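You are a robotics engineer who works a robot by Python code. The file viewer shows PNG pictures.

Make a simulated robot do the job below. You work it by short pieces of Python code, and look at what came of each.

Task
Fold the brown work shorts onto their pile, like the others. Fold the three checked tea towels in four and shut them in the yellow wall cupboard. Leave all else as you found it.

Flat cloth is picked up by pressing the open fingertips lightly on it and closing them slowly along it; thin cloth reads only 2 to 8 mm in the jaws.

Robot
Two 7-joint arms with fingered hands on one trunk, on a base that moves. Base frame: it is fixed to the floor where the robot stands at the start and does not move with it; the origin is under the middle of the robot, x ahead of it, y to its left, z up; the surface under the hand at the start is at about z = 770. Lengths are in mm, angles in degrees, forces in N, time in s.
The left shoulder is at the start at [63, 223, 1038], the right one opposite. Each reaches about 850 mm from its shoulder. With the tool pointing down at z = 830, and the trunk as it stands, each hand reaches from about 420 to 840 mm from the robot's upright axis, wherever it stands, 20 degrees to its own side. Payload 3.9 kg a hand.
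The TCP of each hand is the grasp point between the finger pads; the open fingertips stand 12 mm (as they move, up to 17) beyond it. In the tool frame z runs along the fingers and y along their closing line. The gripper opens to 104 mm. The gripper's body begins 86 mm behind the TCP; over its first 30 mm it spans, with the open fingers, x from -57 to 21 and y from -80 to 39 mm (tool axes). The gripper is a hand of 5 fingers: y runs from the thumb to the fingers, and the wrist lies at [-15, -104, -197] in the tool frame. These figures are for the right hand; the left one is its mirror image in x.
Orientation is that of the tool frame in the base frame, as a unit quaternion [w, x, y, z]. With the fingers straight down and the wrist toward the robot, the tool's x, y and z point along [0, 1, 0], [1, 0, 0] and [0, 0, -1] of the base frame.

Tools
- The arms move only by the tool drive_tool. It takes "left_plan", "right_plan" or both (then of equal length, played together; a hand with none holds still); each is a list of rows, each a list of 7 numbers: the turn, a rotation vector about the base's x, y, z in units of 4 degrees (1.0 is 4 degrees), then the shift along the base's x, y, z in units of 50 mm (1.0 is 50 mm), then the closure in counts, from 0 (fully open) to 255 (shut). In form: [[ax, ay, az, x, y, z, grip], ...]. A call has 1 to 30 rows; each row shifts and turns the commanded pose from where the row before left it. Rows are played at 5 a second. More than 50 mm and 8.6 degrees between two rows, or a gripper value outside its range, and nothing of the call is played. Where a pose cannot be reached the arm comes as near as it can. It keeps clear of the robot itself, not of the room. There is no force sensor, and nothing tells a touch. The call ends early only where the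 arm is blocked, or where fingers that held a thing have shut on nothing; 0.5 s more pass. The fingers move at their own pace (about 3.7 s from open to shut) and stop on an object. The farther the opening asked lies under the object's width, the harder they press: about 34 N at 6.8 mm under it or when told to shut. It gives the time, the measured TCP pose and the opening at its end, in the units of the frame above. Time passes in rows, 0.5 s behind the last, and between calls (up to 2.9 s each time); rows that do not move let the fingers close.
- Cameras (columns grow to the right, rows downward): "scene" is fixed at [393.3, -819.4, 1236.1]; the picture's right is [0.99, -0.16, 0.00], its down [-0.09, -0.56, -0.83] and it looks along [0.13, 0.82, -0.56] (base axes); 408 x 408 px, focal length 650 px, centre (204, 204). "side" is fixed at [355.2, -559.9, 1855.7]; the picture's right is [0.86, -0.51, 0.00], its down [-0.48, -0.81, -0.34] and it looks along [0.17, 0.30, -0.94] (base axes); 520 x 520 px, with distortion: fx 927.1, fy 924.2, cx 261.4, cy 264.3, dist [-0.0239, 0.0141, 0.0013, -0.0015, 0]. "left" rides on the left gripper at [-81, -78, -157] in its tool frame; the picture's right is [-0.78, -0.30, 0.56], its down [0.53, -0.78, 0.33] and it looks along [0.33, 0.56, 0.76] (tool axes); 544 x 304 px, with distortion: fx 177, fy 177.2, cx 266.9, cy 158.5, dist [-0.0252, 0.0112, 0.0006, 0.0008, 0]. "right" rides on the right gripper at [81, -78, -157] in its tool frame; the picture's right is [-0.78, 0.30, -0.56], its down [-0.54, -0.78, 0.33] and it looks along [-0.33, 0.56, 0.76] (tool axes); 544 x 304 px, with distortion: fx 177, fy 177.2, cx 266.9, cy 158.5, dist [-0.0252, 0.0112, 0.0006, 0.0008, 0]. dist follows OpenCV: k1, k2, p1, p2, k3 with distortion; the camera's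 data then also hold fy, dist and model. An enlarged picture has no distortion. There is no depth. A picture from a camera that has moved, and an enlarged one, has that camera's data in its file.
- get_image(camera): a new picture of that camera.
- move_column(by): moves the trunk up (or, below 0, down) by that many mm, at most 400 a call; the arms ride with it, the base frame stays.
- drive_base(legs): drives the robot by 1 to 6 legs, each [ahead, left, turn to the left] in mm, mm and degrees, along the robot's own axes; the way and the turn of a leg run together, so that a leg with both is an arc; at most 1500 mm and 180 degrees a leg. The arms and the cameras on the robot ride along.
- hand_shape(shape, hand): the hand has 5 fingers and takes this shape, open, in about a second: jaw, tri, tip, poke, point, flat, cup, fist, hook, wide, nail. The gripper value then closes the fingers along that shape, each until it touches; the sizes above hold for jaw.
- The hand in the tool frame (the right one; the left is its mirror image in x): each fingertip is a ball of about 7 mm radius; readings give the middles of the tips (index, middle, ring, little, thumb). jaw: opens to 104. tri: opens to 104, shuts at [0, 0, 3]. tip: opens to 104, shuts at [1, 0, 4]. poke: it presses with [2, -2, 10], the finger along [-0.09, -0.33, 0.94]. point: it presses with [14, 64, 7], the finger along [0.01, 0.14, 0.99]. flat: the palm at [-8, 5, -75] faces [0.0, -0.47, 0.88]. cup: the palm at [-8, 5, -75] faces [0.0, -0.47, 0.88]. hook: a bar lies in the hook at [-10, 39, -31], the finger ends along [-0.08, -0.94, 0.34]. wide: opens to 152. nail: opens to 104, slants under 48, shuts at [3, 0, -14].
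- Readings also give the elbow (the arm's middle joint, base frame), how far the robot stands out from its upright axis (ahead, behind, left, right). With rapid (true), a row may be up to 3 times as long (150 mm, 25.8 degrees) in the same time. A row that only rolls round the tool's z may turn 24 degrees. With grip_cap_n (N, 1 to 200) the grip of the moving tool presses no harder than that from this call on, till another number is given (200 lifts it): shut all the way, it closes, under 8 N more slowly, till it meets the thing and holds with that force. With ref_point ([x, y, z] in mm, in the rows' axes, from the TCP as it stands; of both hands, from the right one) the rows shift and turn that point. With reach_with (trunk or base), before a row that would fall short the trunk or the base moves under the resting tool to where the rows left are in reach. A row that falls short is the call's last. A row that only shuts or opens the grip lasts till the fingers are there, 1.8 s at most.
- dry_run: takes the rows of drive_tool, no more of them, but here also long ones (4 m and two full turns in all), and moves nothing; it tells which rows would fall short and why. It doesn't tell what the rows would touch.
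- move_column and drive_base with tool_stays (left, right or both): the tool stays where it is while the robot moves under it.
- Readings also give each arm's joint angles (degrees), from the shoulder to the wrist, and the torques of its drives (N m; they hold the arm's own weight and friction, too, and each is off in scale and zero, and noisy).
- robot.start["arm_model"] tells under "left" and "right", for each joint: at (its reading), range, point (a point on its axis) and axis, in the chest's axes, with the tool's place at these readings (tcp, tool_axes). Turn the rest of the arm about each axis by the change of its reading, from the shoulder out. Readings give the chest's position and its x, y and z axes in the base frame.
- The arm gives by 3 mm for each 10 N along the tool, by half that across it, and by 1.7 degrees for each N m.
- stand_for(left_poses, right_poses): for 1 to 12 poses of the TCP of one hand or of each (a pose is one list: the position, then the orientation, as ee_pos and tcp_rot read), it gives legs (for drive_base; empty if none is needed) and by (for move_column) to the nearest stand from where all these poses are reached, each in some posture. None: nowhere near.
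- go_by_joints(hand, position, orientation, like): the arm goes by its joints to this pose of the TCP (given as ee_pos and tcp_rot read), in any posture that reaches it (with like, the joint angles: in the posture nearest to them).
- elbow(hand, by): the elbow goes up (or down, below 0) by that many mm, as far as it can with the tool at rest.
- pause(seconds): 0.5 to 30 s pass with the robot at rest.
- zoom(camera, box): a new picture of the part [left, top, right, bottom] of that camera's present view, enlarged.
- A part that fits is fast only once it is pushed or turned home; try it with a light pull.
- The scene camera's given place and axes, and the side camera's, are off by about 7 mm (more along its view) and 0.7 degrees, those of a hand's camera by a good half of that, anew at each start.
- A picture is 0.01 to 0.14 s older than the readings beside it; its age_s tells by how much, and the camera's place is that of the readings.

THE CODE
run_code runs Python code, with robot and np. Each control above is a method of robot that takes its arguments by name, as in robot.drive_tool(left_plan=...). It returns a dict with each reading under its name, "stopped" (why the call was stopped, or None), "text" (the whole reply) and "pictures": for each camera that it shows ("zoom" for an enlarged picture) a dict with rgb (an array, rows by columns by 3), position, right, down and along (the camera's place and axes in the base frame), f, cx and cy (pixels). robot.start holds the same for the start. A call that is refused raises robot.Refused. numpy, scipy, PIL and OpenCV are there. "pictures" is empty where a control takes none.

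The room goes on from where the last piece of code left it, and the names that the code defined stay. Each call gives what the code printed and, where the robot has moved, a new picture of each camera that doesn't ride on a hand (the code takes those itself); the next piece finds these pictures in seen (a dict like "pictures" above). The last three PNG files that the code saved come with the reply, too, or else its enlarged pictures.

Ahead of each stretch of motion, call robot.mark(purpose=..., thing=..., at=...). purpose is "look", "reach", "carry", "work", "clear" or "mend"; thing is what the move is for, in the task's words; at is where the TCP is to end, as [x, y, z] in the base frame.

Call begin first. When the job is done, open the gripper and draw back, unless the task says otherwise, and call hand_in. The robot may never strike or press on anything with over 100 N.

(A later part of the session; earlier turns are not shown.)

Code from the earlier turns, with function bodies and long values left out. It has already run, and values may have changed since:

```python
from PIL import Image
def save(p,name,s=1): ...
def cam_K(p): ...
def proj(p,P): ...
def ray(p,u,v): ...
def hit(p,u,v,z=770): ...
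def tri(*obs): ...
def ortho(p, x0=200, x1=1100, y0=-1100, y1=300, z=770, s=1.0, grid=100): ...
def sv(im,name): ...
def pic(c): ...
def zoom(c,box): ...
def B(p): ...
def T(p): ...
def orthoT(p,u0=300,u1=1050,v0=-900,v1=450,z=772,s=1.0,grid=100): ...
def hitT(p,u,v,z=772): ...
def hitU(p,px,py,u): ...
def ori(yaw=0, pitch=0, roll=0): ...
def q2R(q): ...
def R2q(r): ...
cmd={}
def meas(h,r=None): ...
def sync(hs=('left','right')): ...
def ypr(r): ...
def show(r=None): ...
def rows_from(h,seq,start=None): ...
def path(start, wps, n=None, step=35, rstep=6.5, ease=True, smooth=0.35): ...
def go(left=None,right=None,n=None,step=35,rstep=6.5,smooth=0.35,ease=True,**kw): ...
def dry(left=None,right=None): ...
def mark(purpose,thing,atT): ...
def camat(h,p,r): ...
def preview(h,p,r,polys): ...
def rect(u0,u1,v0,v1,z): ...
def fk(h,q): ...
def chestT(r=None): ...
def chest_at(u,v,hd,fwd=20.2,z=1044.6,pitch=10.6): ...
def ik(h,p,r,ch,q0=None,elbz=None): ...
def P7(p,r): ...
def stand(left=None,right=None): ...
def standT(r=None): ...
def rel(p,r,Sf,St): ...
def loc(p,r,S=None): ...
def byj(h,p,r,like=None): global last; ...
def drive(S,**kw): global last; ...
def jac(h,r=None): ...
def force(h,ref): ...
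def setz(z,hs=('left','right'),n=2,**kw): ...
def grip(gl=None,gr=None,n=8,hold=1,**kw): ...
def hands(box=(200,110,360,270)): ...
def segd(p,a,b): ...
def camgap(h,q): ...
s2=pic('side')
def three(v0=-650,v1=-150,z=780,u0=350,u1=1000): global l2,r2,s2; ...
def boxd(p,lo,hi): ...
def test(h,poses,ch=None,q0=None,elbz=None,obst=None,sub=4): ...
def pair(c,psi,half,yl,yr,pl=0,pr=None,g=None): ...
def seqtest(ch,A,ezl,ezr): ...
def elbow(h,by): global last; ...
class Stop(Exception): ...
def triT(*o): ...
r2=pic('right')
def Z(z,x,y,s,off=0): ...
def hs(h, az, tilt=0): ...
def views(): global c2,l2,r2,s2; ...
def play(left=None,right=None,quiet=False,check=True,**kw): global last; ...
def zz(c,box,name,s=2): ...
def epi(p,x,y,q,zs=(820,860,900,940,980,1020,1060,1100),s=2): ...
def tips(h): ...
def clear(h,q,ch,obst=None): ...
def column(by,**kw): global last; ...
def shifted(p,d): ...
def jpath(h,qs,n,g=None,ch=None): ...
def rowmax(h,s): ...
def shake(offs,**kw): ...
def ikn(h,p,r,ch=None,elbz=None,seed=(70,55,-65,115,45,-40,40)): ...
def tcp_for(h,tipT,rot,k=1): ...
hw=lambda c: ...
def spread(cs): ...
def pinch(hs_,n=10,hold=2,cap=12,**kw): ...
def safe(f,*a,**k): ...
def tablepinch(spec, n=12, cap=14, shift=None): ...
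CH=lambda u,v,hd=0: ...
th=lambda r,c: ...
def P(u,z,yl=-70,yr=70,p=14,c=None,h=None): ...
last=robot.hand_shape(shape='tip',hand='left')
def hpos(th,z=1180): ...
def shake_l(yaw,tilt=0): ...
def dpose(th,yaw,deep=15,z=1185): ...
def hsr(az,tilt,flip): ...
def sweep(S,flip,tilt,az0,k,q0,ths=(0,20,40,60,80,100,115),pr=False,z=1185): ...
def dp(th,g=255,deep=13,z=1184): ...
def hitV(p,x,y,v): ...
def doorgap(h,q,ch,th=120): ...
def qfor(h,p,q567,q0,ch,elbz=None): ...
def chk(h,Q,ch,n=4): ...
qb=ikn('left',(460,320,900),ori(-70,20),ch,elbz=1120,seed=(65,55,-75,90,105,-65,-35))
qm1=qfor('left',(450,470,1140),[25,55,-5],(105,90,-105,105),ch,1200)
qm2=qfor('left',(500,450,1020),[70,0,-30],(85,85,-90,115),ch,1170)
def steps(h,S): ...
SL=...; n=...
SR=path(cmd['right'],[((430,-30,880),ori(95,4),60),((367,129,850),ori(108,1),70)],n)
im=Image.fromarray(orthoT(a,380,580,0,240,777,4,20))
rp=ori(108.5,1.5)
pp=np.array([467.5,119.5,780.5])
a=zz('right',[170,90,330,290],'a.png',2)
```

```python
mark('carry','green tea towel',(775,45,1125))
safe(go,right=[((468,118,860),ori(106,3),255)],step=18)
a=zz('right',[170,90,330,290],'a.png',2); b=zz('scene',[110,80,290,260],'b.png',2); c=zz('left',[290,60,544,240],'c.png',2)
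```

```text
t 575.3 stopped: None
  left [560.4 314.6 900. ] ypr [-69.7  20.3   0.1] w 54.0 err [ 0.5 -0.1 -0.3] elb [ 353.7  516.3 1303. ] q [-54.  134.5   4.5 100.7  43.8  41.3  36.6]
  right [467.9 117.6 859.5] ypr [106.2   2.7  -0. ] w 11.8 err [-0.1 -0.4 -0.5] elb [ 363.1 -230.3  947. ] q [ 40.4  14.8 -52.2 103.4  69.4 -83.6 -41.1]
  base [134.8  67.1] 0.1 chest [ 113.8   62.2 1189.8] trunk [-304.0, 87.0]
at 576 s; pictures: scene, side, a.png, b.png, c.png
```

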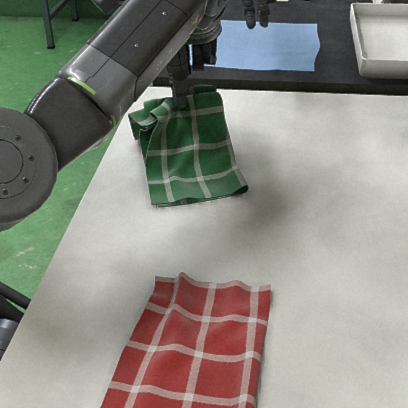

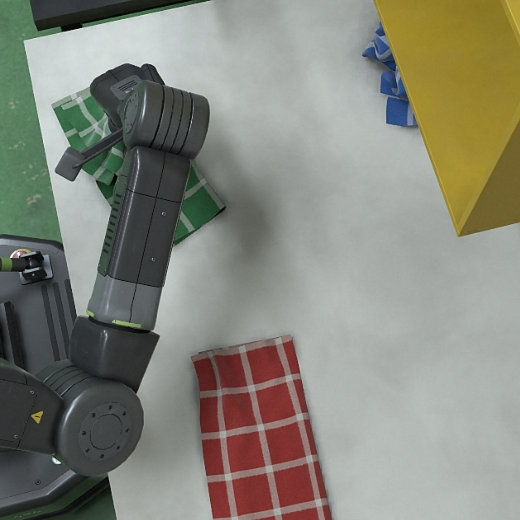

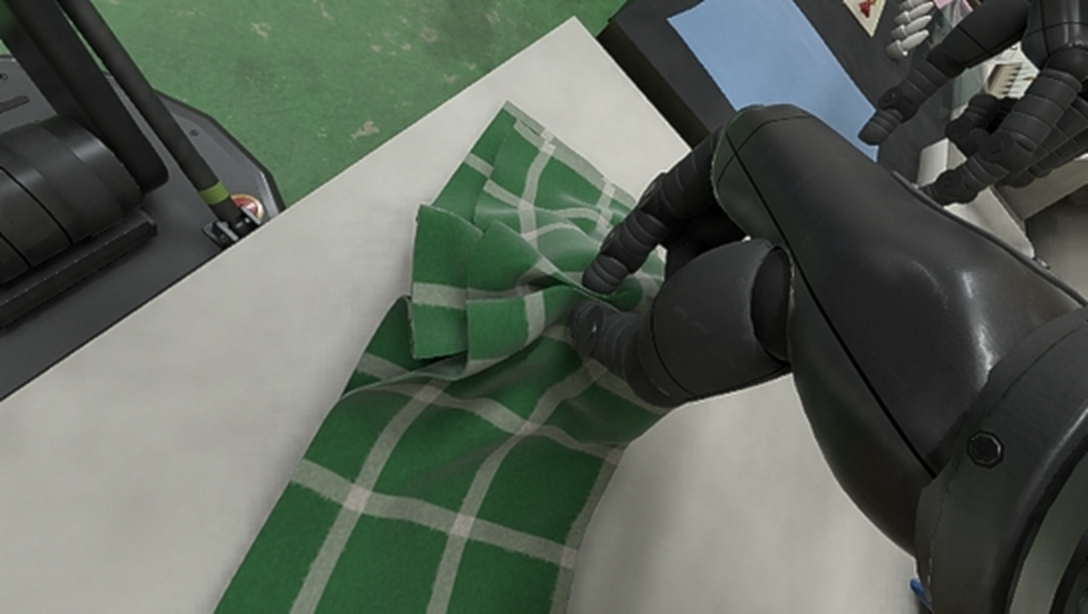

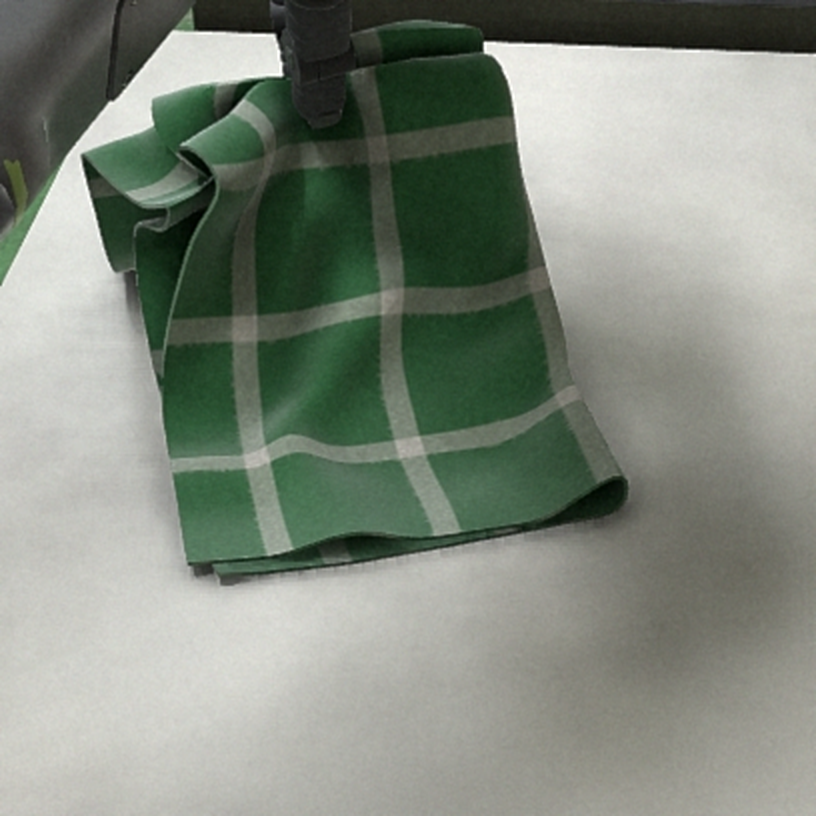

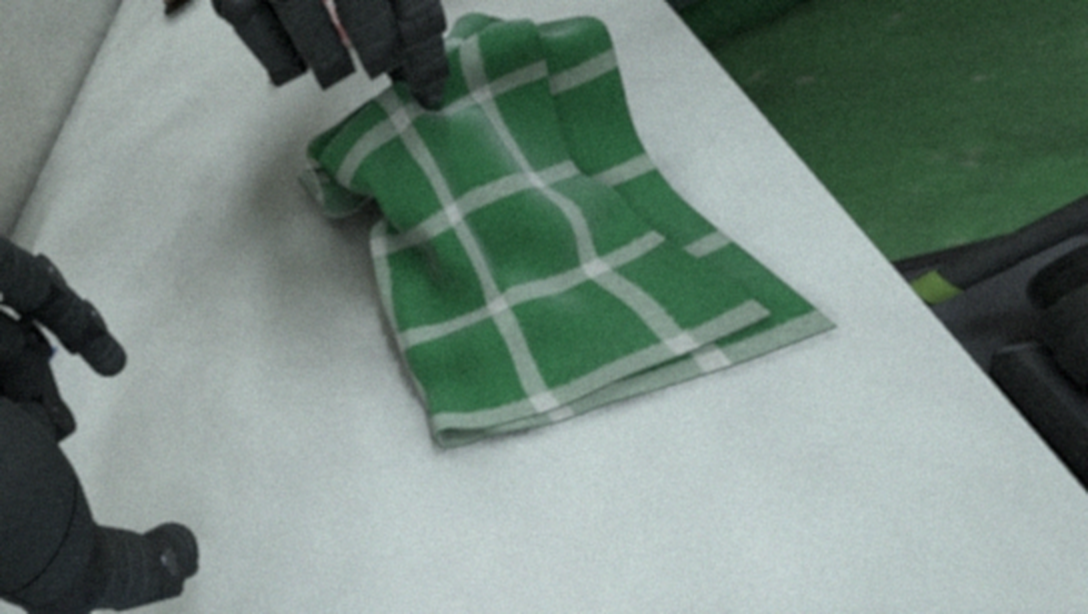

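```python
CB=[([740,-190,1094],[1010,171,1103]),([740,-190,1346],[1010,171,1354]),([740,-190,1094],[1010,-181,1354]),([740,162,1094],[1010,171,1354]),([996,-190,1094],[1010,171,1354])]
up=[((470,105,960),ori(96,6),255),((530,65,1100),ori(50,32),255),((655,45,1262),ori(0,78),255)]
def lay(v,zf=1103,ue=972):
    return [((800,v,1280),ori(0,84),255),((ue-22,v,1280),ori(0,84),255),((ue-30,v,1252),ori(0,78),255),((880,v,1205),ori(0,68),255),((830,v,1160),ori(0,62),255),((805,v,1128),ori(0,58),255)]
q=test('right',up+lay(45),obst=CB)
```

```text
r [470. 105. 960.] e 0.0 q [ 46.  16. -44. 114.  72. -89. -23.] elb [ 384. -237.  971.] cam 92 cup/table [176 112]
   r [ 530.   65. 1100.] e 0.0 q [ 40.  17. -26. 136.  43. -84.  14.] elb [ 366. -244.  955.] cam 105 cup/table [189 115]
   r [ 655.   45. 1262.] e 0.0 q [ 42.  -4. -38. 121. -45. -59.  35.] elb [ 374. -126.  950.] cam 107 cup/table [147 102]
   r [ 800.   45. 1280.] e 0.0 q [ 53.  -5. -30.  89. -56. -36.  57.] elb [ 419. -122. 1001.] cam 107 cup/table [ 27 120]
   r [ 950.   45. 1280.] e 0.0 q [ 81.  -9. -40.  30. -91. -31. 120.] elb [ 472.  -96. 1145.] cam 107 cup/table [  8 181]
   r [ 942.   45. 1252.] e 0.0 q [ 75.  -8. -33.  41. -78. -28.  98.] elb [ 467. -102. 1110.] cam 107 cup/table [  8 270]
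   r [ 880.   45. 1205.] e 0.0 q [ 62.  -3. -34.  70. -42. -39.  59.] elb [ 444. -132. 1041.] cam 107 cup/table [  8 201]
   r [ 830.   45. 1160.] e 0.0 q [ 54.   0. -36.  85. -35. -50.  51.] elb [ 421. -148. 1000.] cam 107 cup/table [ 32 160]
   r [ 805.   45. 1128.] e 0.0 q [ 49.   1. -37.  91. -33. -54.  49.] elb [ 406. -154.  980.] cam 107 cup/table [ 16 140]
at 576 s; pictures: none, as the robot has not moved
```

```python
safe(go,right=up,step=30,rstep=6)
views(); save(s2,'c.png',2)
```

```text
t 585.3 stopped: None
  left [560.6 314.5 899.9] ypr [-69.7  20.3   0.1] w 54.0 err [ 0.7 -0.1 -0.4] elb [ 353.7  516.3 1303. ] q [-54.2 134.5   4.6 100.7  43.9  41.3  36.5]
  right [ 655.5   45.2 1261.8] ypr [-0.1 77.9 -0.3] w 11.2 err [ 0.5  0.2 -0.2] elb [ 419.8 -199.4 1003. ] q [ 54.3   9.2 -50.6 121.3 -41.9 -73.2  50. ]
  base [134.8  67.1] 0.1 chest [ 113.9   62.3 1190.6] trunk [-304.0, 87.0]
at 586 s; pictures: scene, side, a.png, b.png, c.png
```

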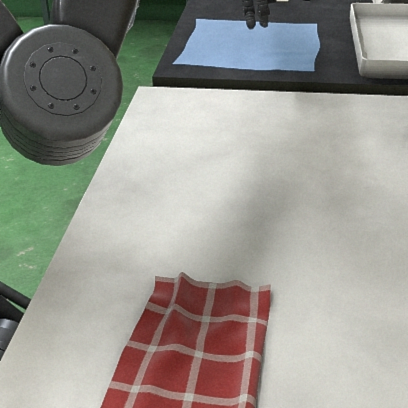

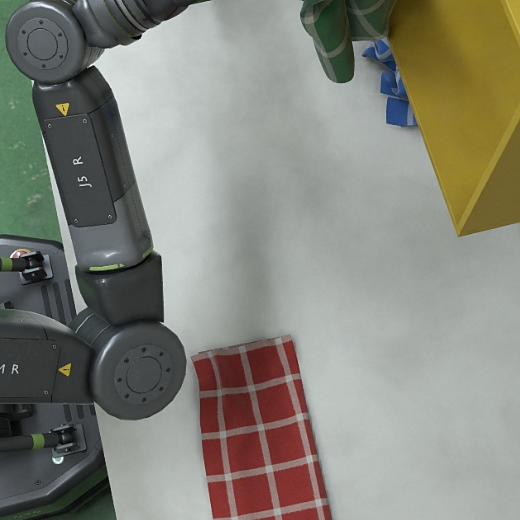

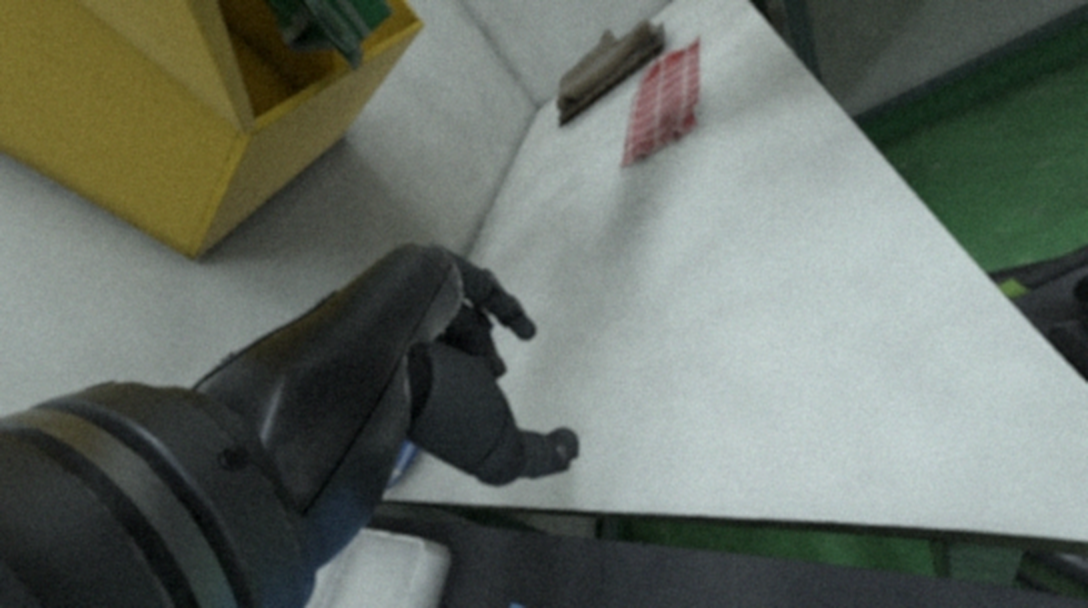

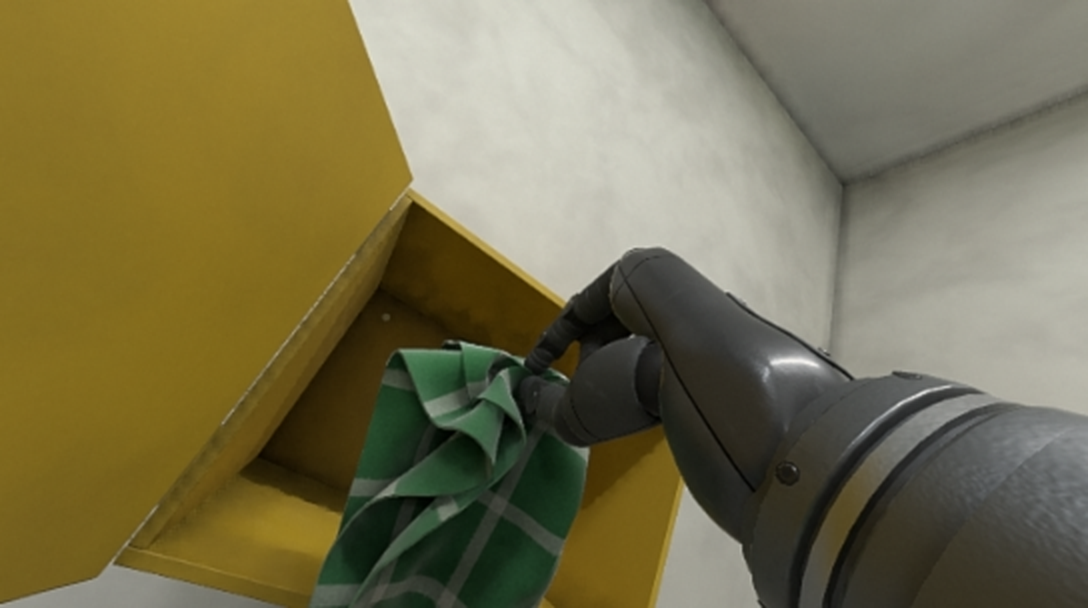

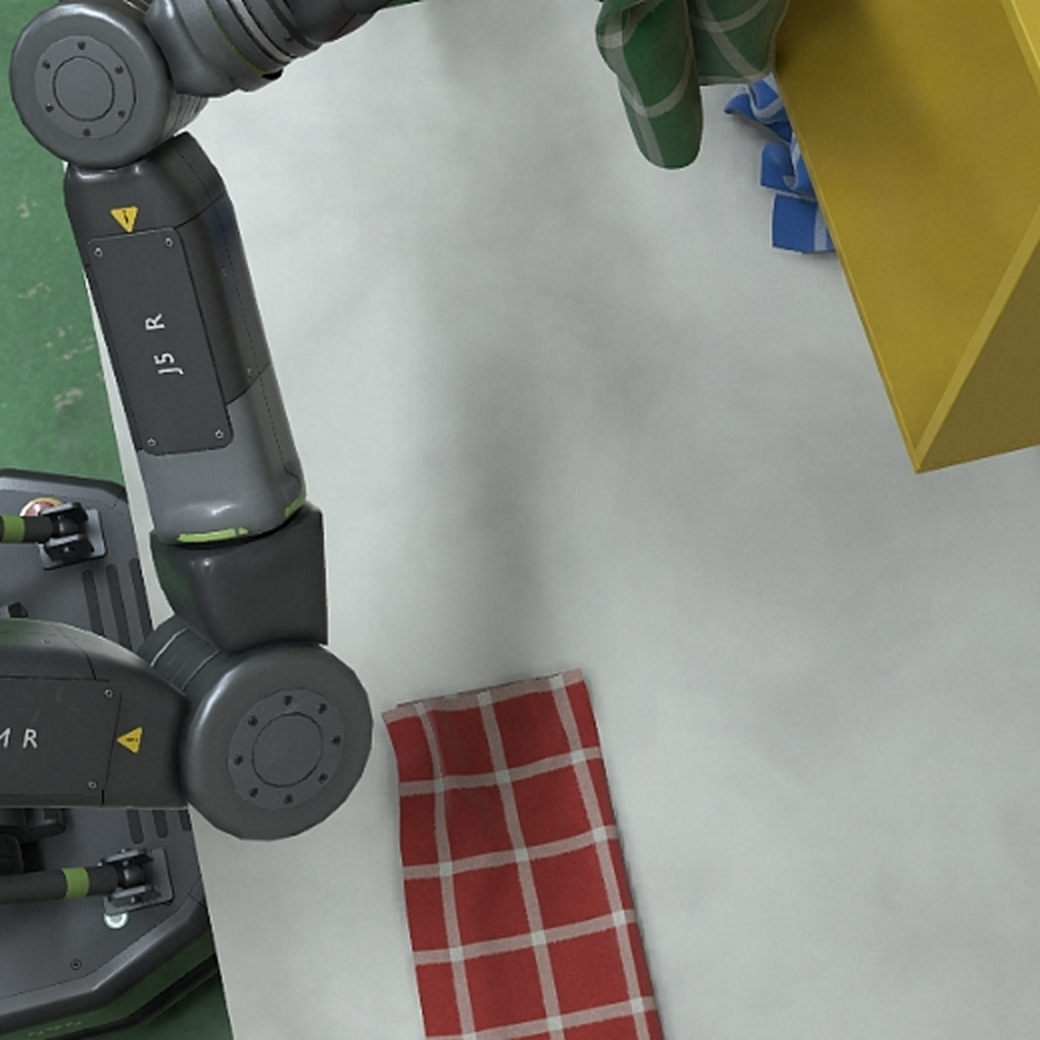

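```python
a=zz('right',[130,150,330,304],'a.png',2); b=zz('side',[280,0,420,110],'b.png',2); c=zz('left',[110,0,220,60],'c.png',2)
```

```text
at 587 s; pictures: a.png, b.png, c.png
```

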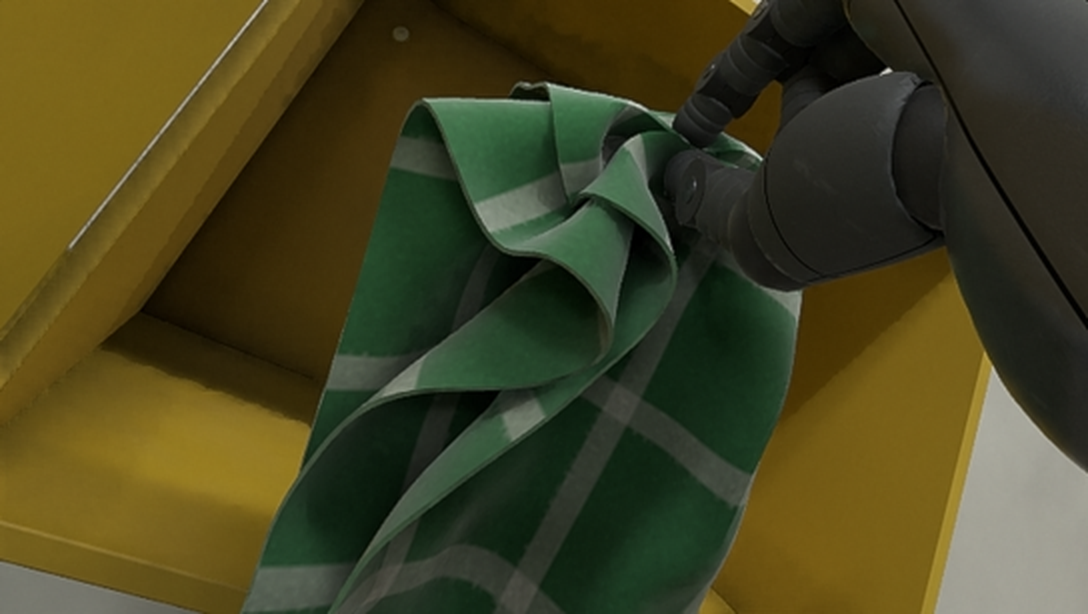

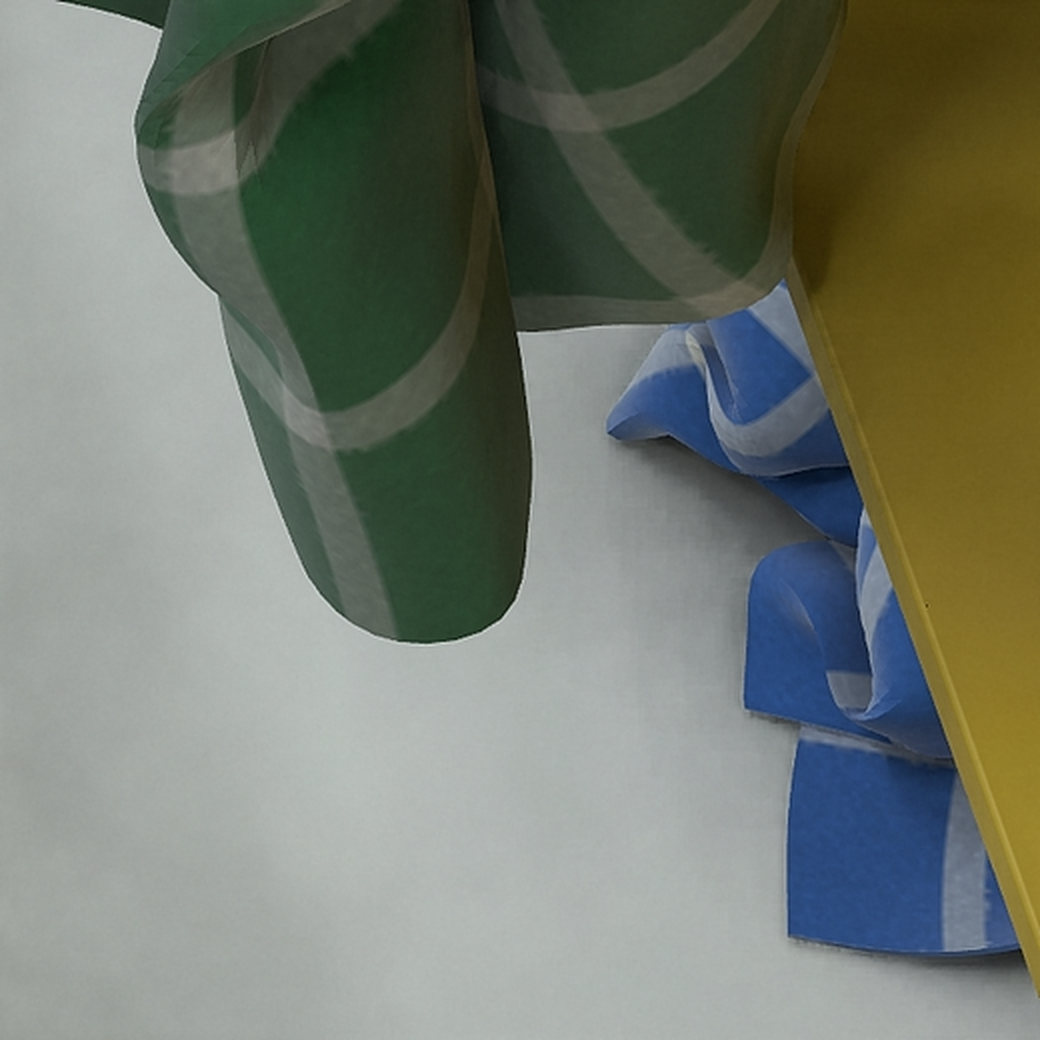

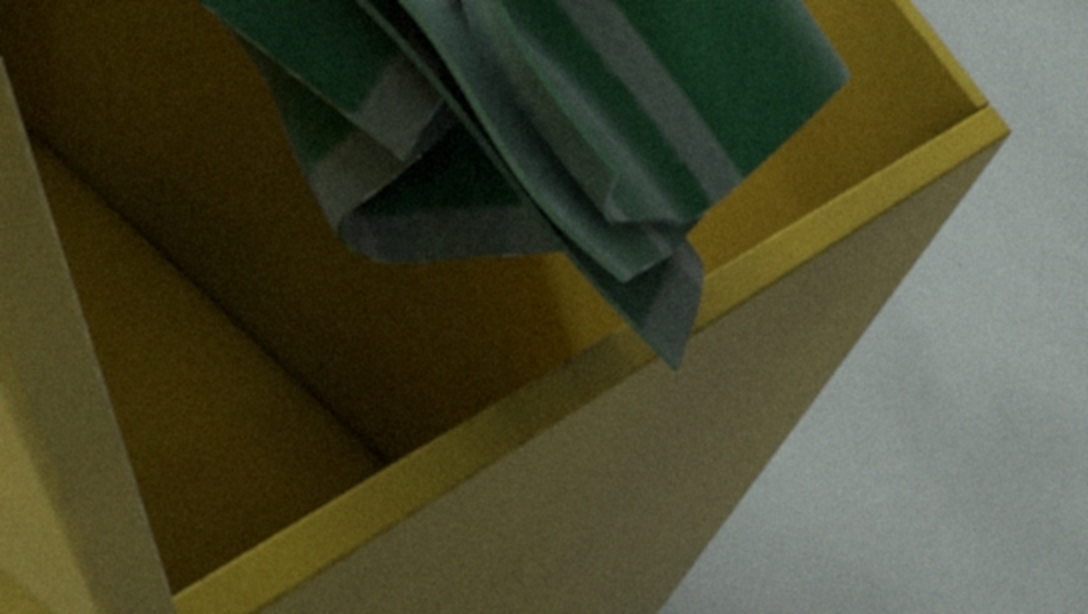

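```python
din=[((635,-30,1210),ori(0,45),255),((650,-86,1152),ori(0,24),255),((745,-86,1140),ori(0,28),255),((830,-86,1132),ori(0,32),255),((945,-86,1122),ori(0,34),255)]
q=test('right',din,obst=CB)
safe(go,right=din[:2],step=30,rstep=6)
views(); save(s2,'c.png',2)
```

```text
r [ 635.  -30. 1210.] e 0.0 q [  57.   11.  -33.  130.   -6. -102.   33.] elb [ 430. -211. 1022.] cam 107 cup/table [146 166]
   r [ 650.  -86. 1152.] e 0.0 q [  56.   14.  -21.  122.   11. -110.   27.] elb [ 425. -231. 1020.] cam 107 cup/table [110 180]
   r [ 745.  -86. 1140.] e 0.0 q [ 57.  13. -23. 105.   8. -90.  25.] elb [ 427. -227. 1024.] cam 107 cup/table [ 42 180]
   r [ 830.  -86. 1132.] e 0.0 q [ 61.  11. -24.  86.   6. -72.  24.] elb [ 441. -213. 1042.] cam 107 cup/table [ 25 187]
   r [ 945.  -86. 1122.] e 0.0 q [ 76.   4. -25.  44.   6. -46.  20.] elb [ 474. -170. 1119.] cam 107 cup/table [ 25 215]
t 589.4 stopped: None
  left [560.6 314.5 900. ] ypr [-69.7  20.3   0.1] w 54.0 err [ 0.7 -0.1 -0.3] elb [ 353.4  517.3 1303. ] q [-53.9 134.5   4.4 100.7  43.8  41.4  36.6]
  right [ 650.3  -86.3 1151.4] ypr [-0.2 24.   0. ] w 11.0 err [ 0.3 -0.3 -0.6] elb [ 426.3 -247.5 1028. ] q [  57.8   16.5  -24.   122.1   13.5 -110.2   31. ]
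  base [134.8  67.1] 0.1 chest [ 114.3   61.6 1189.6] trunk [-304.0, 87.0]
at 590 s; pictures: scene, side, a.png, b.png, c.png
```

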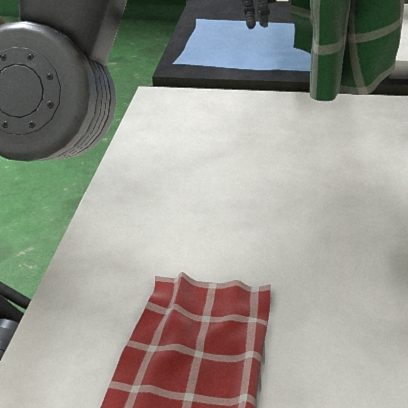

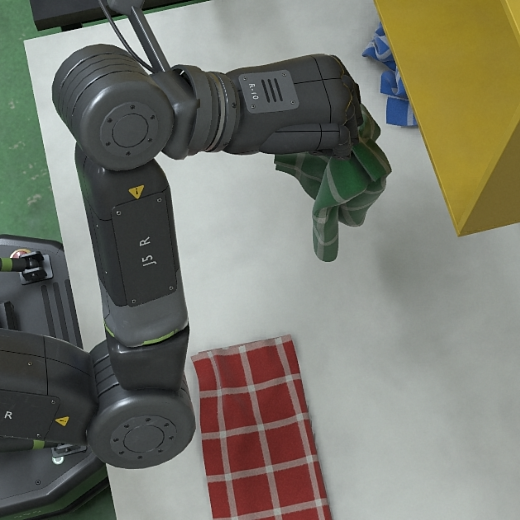

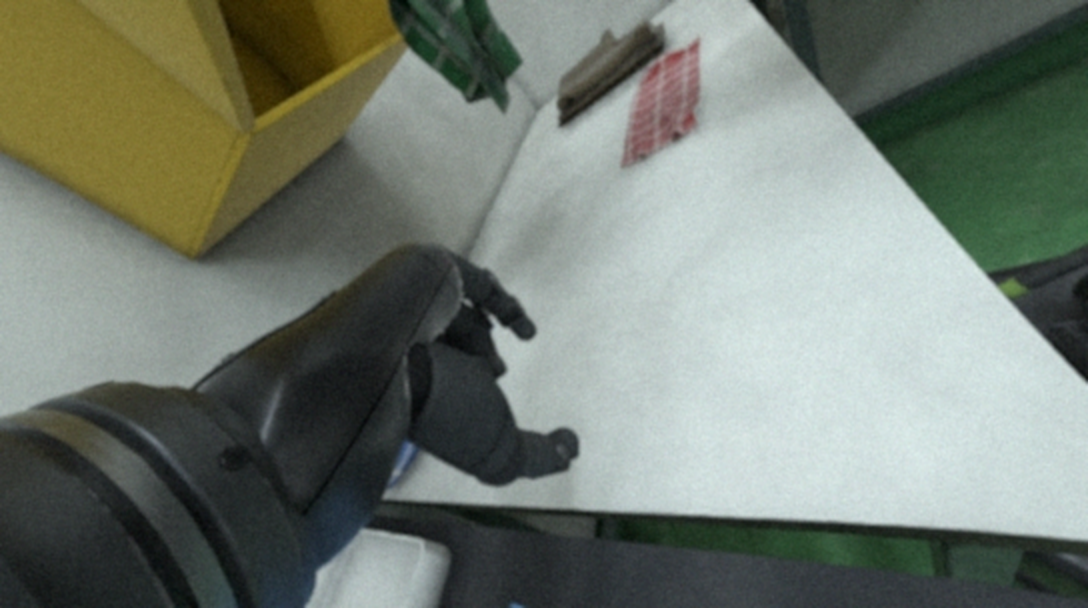

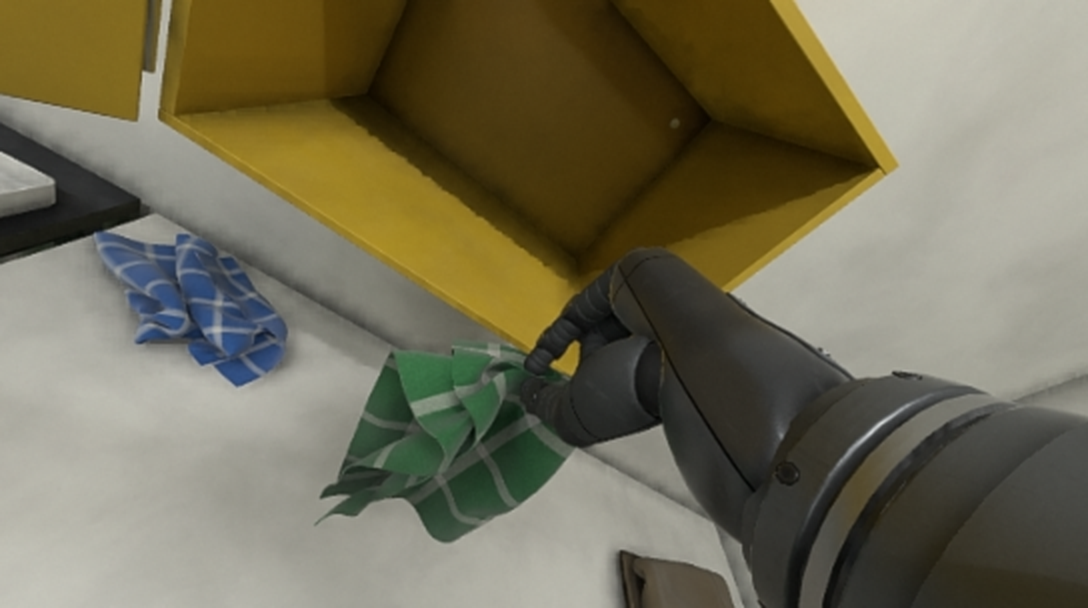

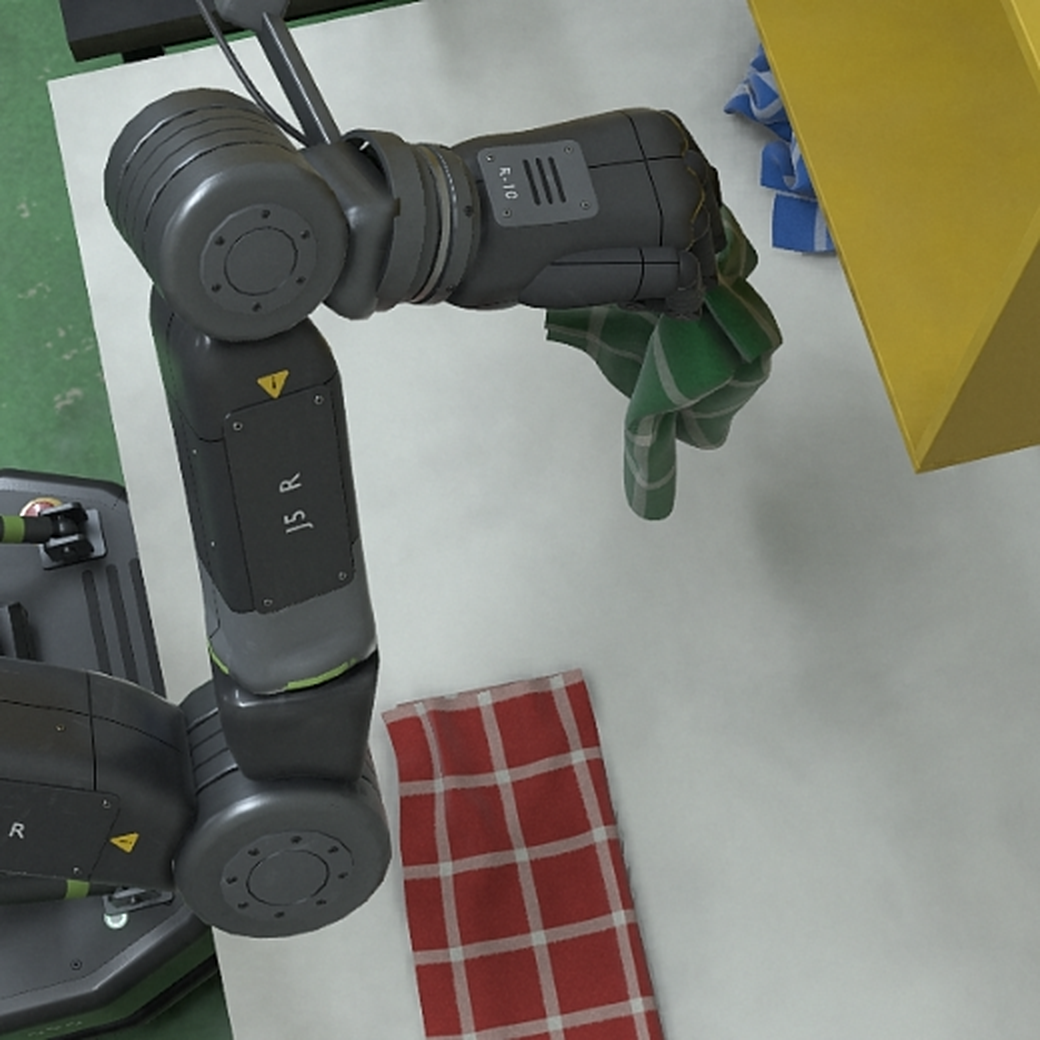

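```python
safe(go,right=din[2:4]+[((890,-86,1127),ori(0,33),255)],step=20)
views(); b=zz('side',[330,0,520,250],'c.png',2)
```

```text
t 594.5 stopped: None
  left [560.6 314.8 899.8] ypr [-69.7  20.3   0.1] w 54.0 err [ 0.7  0.2 -0.5] elb [ 352.4  517.  1303. ] q [-53.8 134.4   4.4 100.9  43.8  41.3  36.6]
  right [ 890.6  -85.8 1127.1] ypr [ 0.3 32.6 -0.2] w 11.2 err [0.6 0.2 0.1] elb [ 459.6 -215.  1083. ] q [ 69.6  11.3 -31.3  67.4  10.1 -60.3  26.8]
  base [134.8  67.1] 0.1 chest [ 114.8   62.2 1189.5] trunk [-304.0, 87.0]
at 595 s; pictures: scene, side, a.png, b.png, c.png
```

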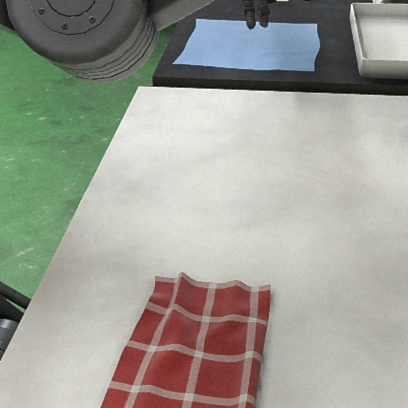

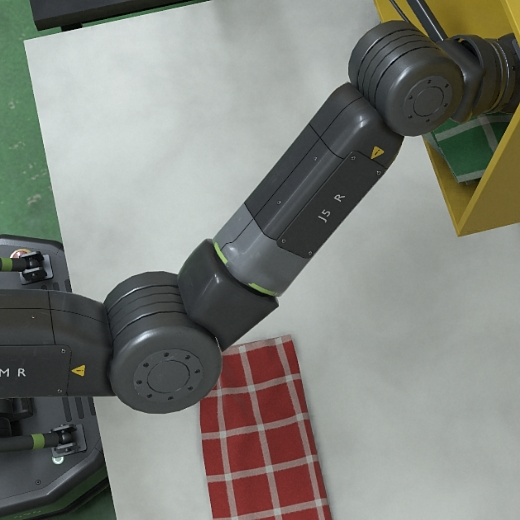

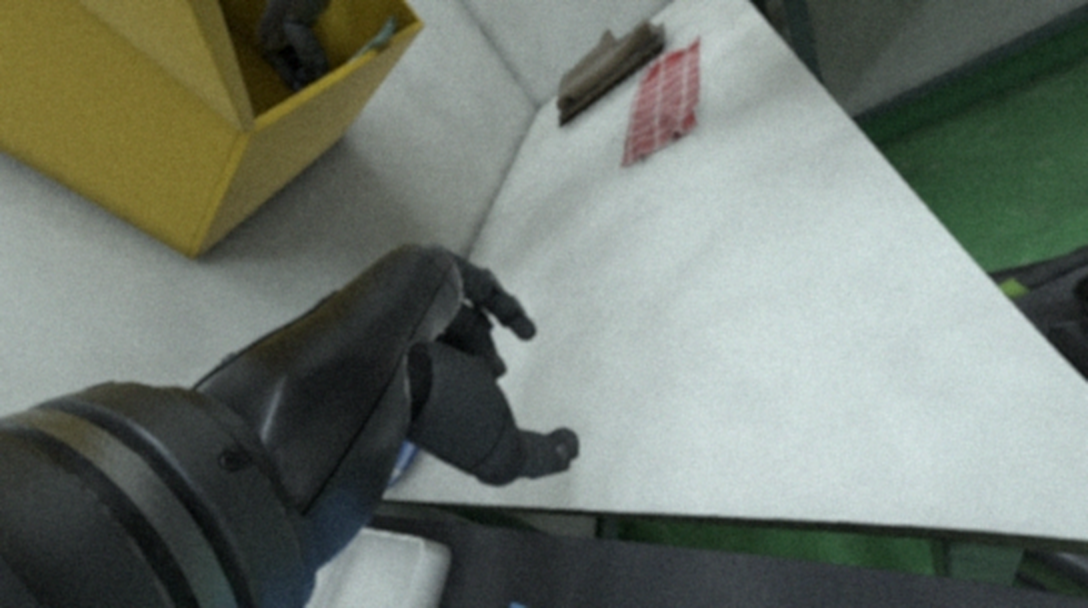

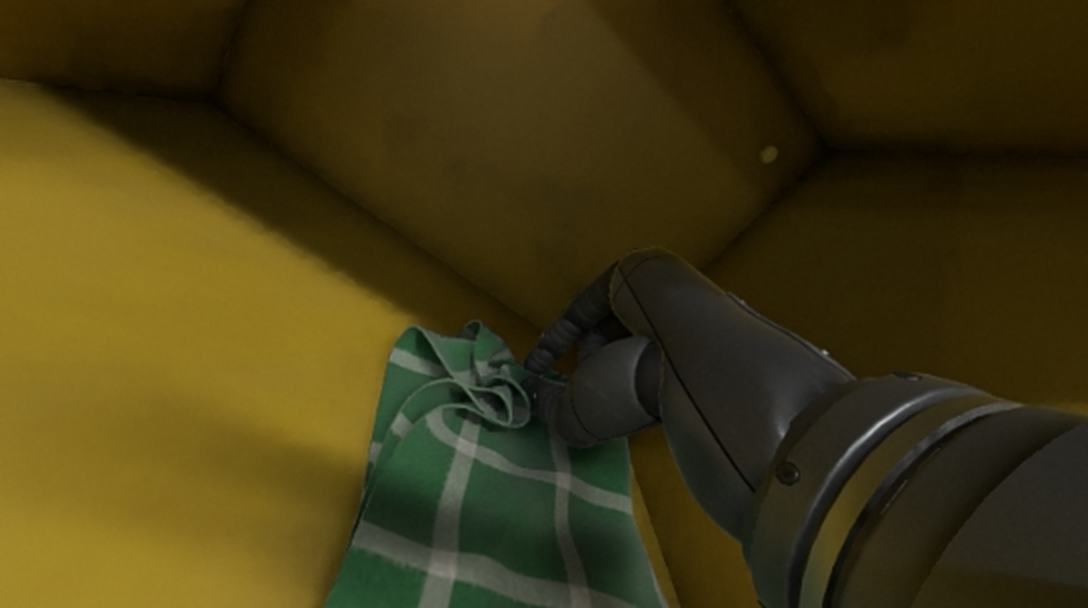

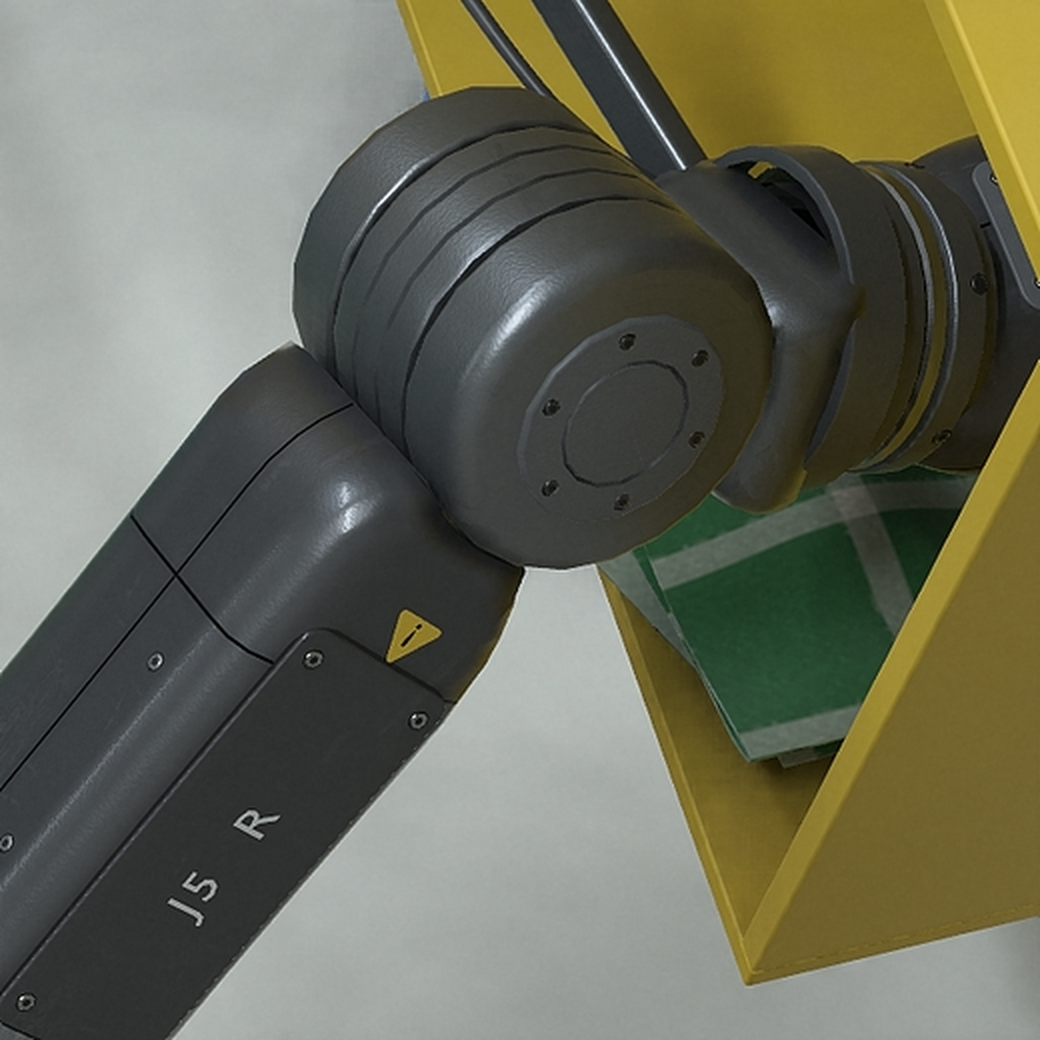

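```python
print(hitT(b,748/2,760/2,1110))
rr=ori(0,34); p0=np.array([922,-88,1117.]); yv=rr.apply([0,1,0])
safe(go,right=[((912,-87,1122),rr,255),(p0,rr,255)],n=4,quiet=True)
mark('clear','green tea towel',(690,-60,1170))
S=[(p0+yv*17*t,rr,235-110*t) for t in np.linspace(0.17,1,6)]
safe(play,right=S+[S[-1]]); print(tips('right')[[0,4]])
r2=pic('right'); save(r2,'a.png',2); a=zz('right',[160,130,340,300],'b.png',2)
```

```text
[ 753.5 -143.4 1110. ]
STOPPED None chest axes: [[0.961, -0.275, -0.0289], [0.275, 0.9614, -0.0017], [0.0282, -0.0063, 0.9996]]
t 597.8 stopped: None
  left [559.4 314.8 900.2] ypr [-69.7  20.3   0.1] w 54.0 err [-0.5  0.2 -0.1] elb [ 353.7  516.3 1303. ] q [-54.  134.6   4.5 100.7  43.8  41.3  36.6]
  right [ 935.6  -87.2 1141.4] ypr [ 0.2 34.6  0. ] w 62.8 err [-0.5  0.8 14.9] elb [ 473.3 -190.2 1124. ] q [ 77.1   6.8 -31.1  48.9  10.5 -49.2  24. ]
  base [134.8  67.1] 0.1 chest [ 112.6   62.6 1189.6] trunk [-304.0, 87.0]
Traceback (most recent call last):
  File "code228", line 6, in <module>
    safe(play,right=S+[S[-1]]); print(tips('right')[[0,4]])
    ~~~~^^^^^^^^^^^^^^^^^^^^^^
  File "code110", line 2, in safe
    try: return f(*a,**k)
                ~^^^^^^^^
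  File "code52", line 19, in play
    print('STOPPED',last['stopped'],last['text'].split('\n')[-1]); show(); sync(tuple(seqs)); raise Stop()
                                                                                              ^^^^^^^^^^^^
Stop
at 598 s; pictures: scene, side
```

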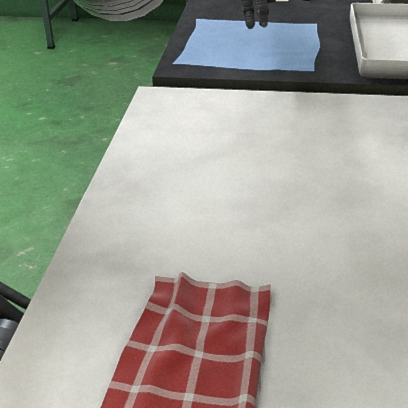

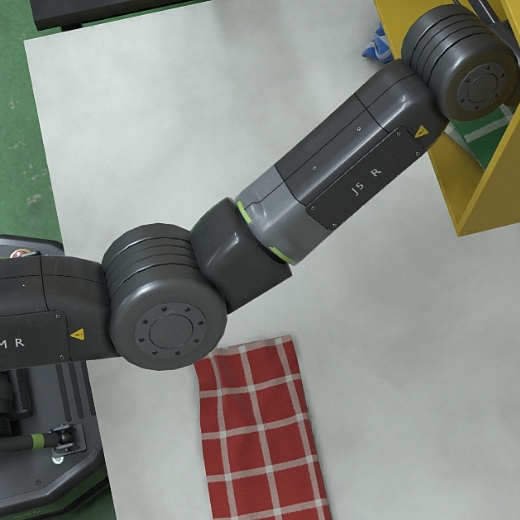

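```python
cmd['right']=(S[-1][0],S[-1][1],S[-1][2])
ref0=last
safe(go,right=[((934,-88,1162),rr,135)],n=3); print(tips('right')[[0,4]]); print(force('right',ref0))
r2=pic('right'); save(r2,'a.png',2); a=zz('right',[160,130,340,300],'b.png',2)
```

```text
t 601.1 stopped: None
  left [560.4 314.6 900.1] ypr [-69.7  20.3   0.1] w 54.0 err [ 0.5 -0.1 -0.2] elb [ 352.4  517.  1303. ] q [-53.7 134.4   4.4 101.   43.8  41.2  36.5]
  right [ 933.4  -88.3 1162. ] ypr [-0.1 33.9 -0.3] w 48.0 err [-0.6 -0.3  0. ] elb [ 476.2 -189.4 1135. ] q [ 79.2   6.7 -30.6  49.3  11.3 -52.2  23. ]
  base [134.7  67.1] 0.1 chest [ 115.    62.  1189.5] trunk [-304.0, 87.0]
[[ 961.2  -87.9 1176.4]
 [ 907.7  -88.1 1141.5]]
[-11.7  -0.3 -18.4]
at 601 s; pictures: scene, side, a.png, b.png
```

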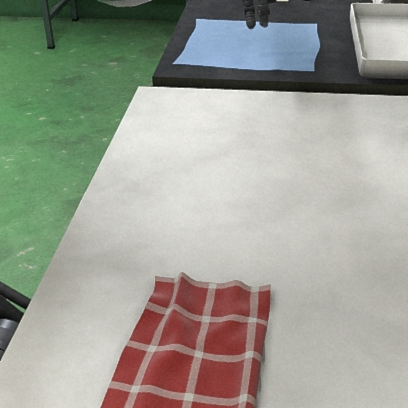

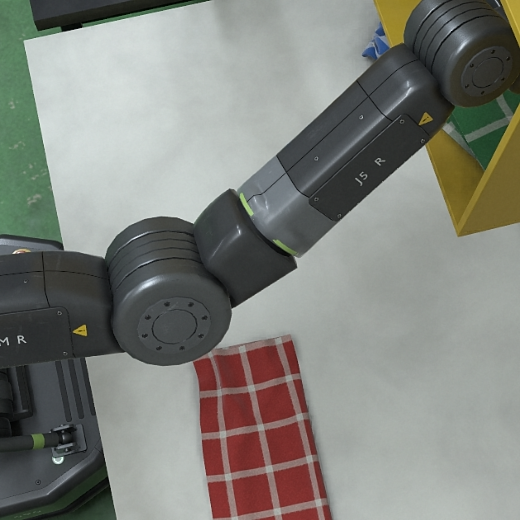

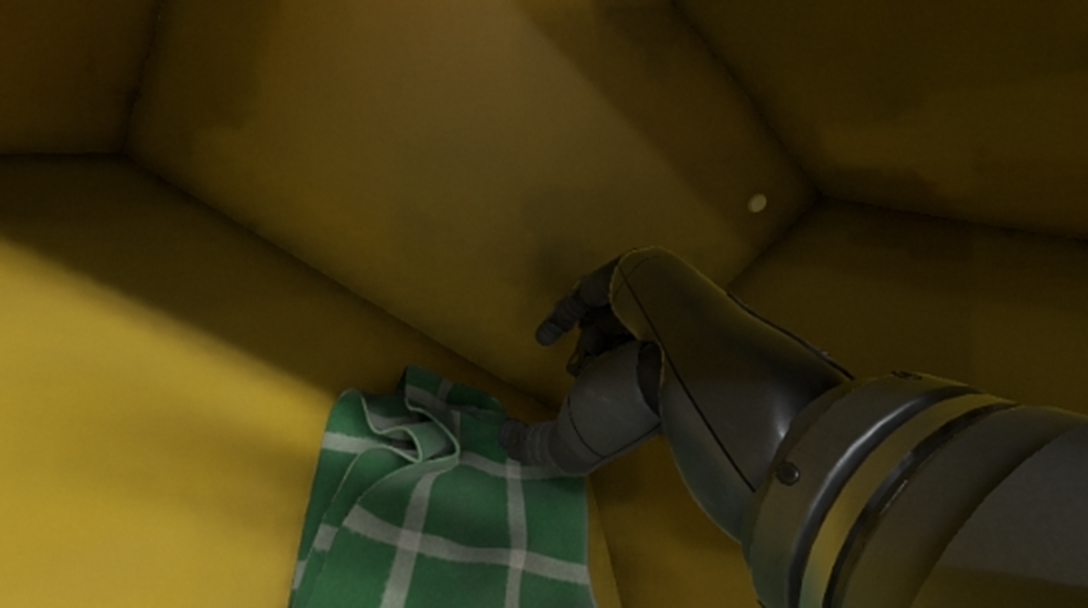

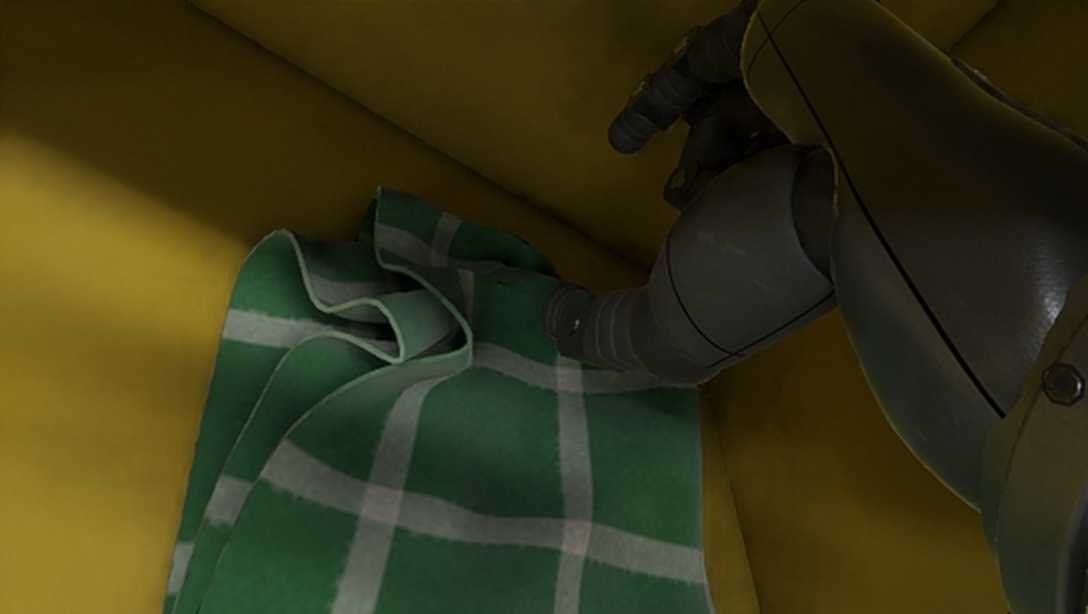

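```python
def br(im,g=1.8): return np.clip(255*(np.asarray(im)/255.)**(1/g),0,255).astype(np.uint8)
sv(br(orthoT(r2,780,1010,-190,30,1112,4,20),1.5),'c.png')
a=zz('right',[150,165,290,265],'b.png',2); sv(br(np.array(Image.open('b.png')),1.6),'b.png')
```

```text
at 601 s; pictures: c.png, b.png
```

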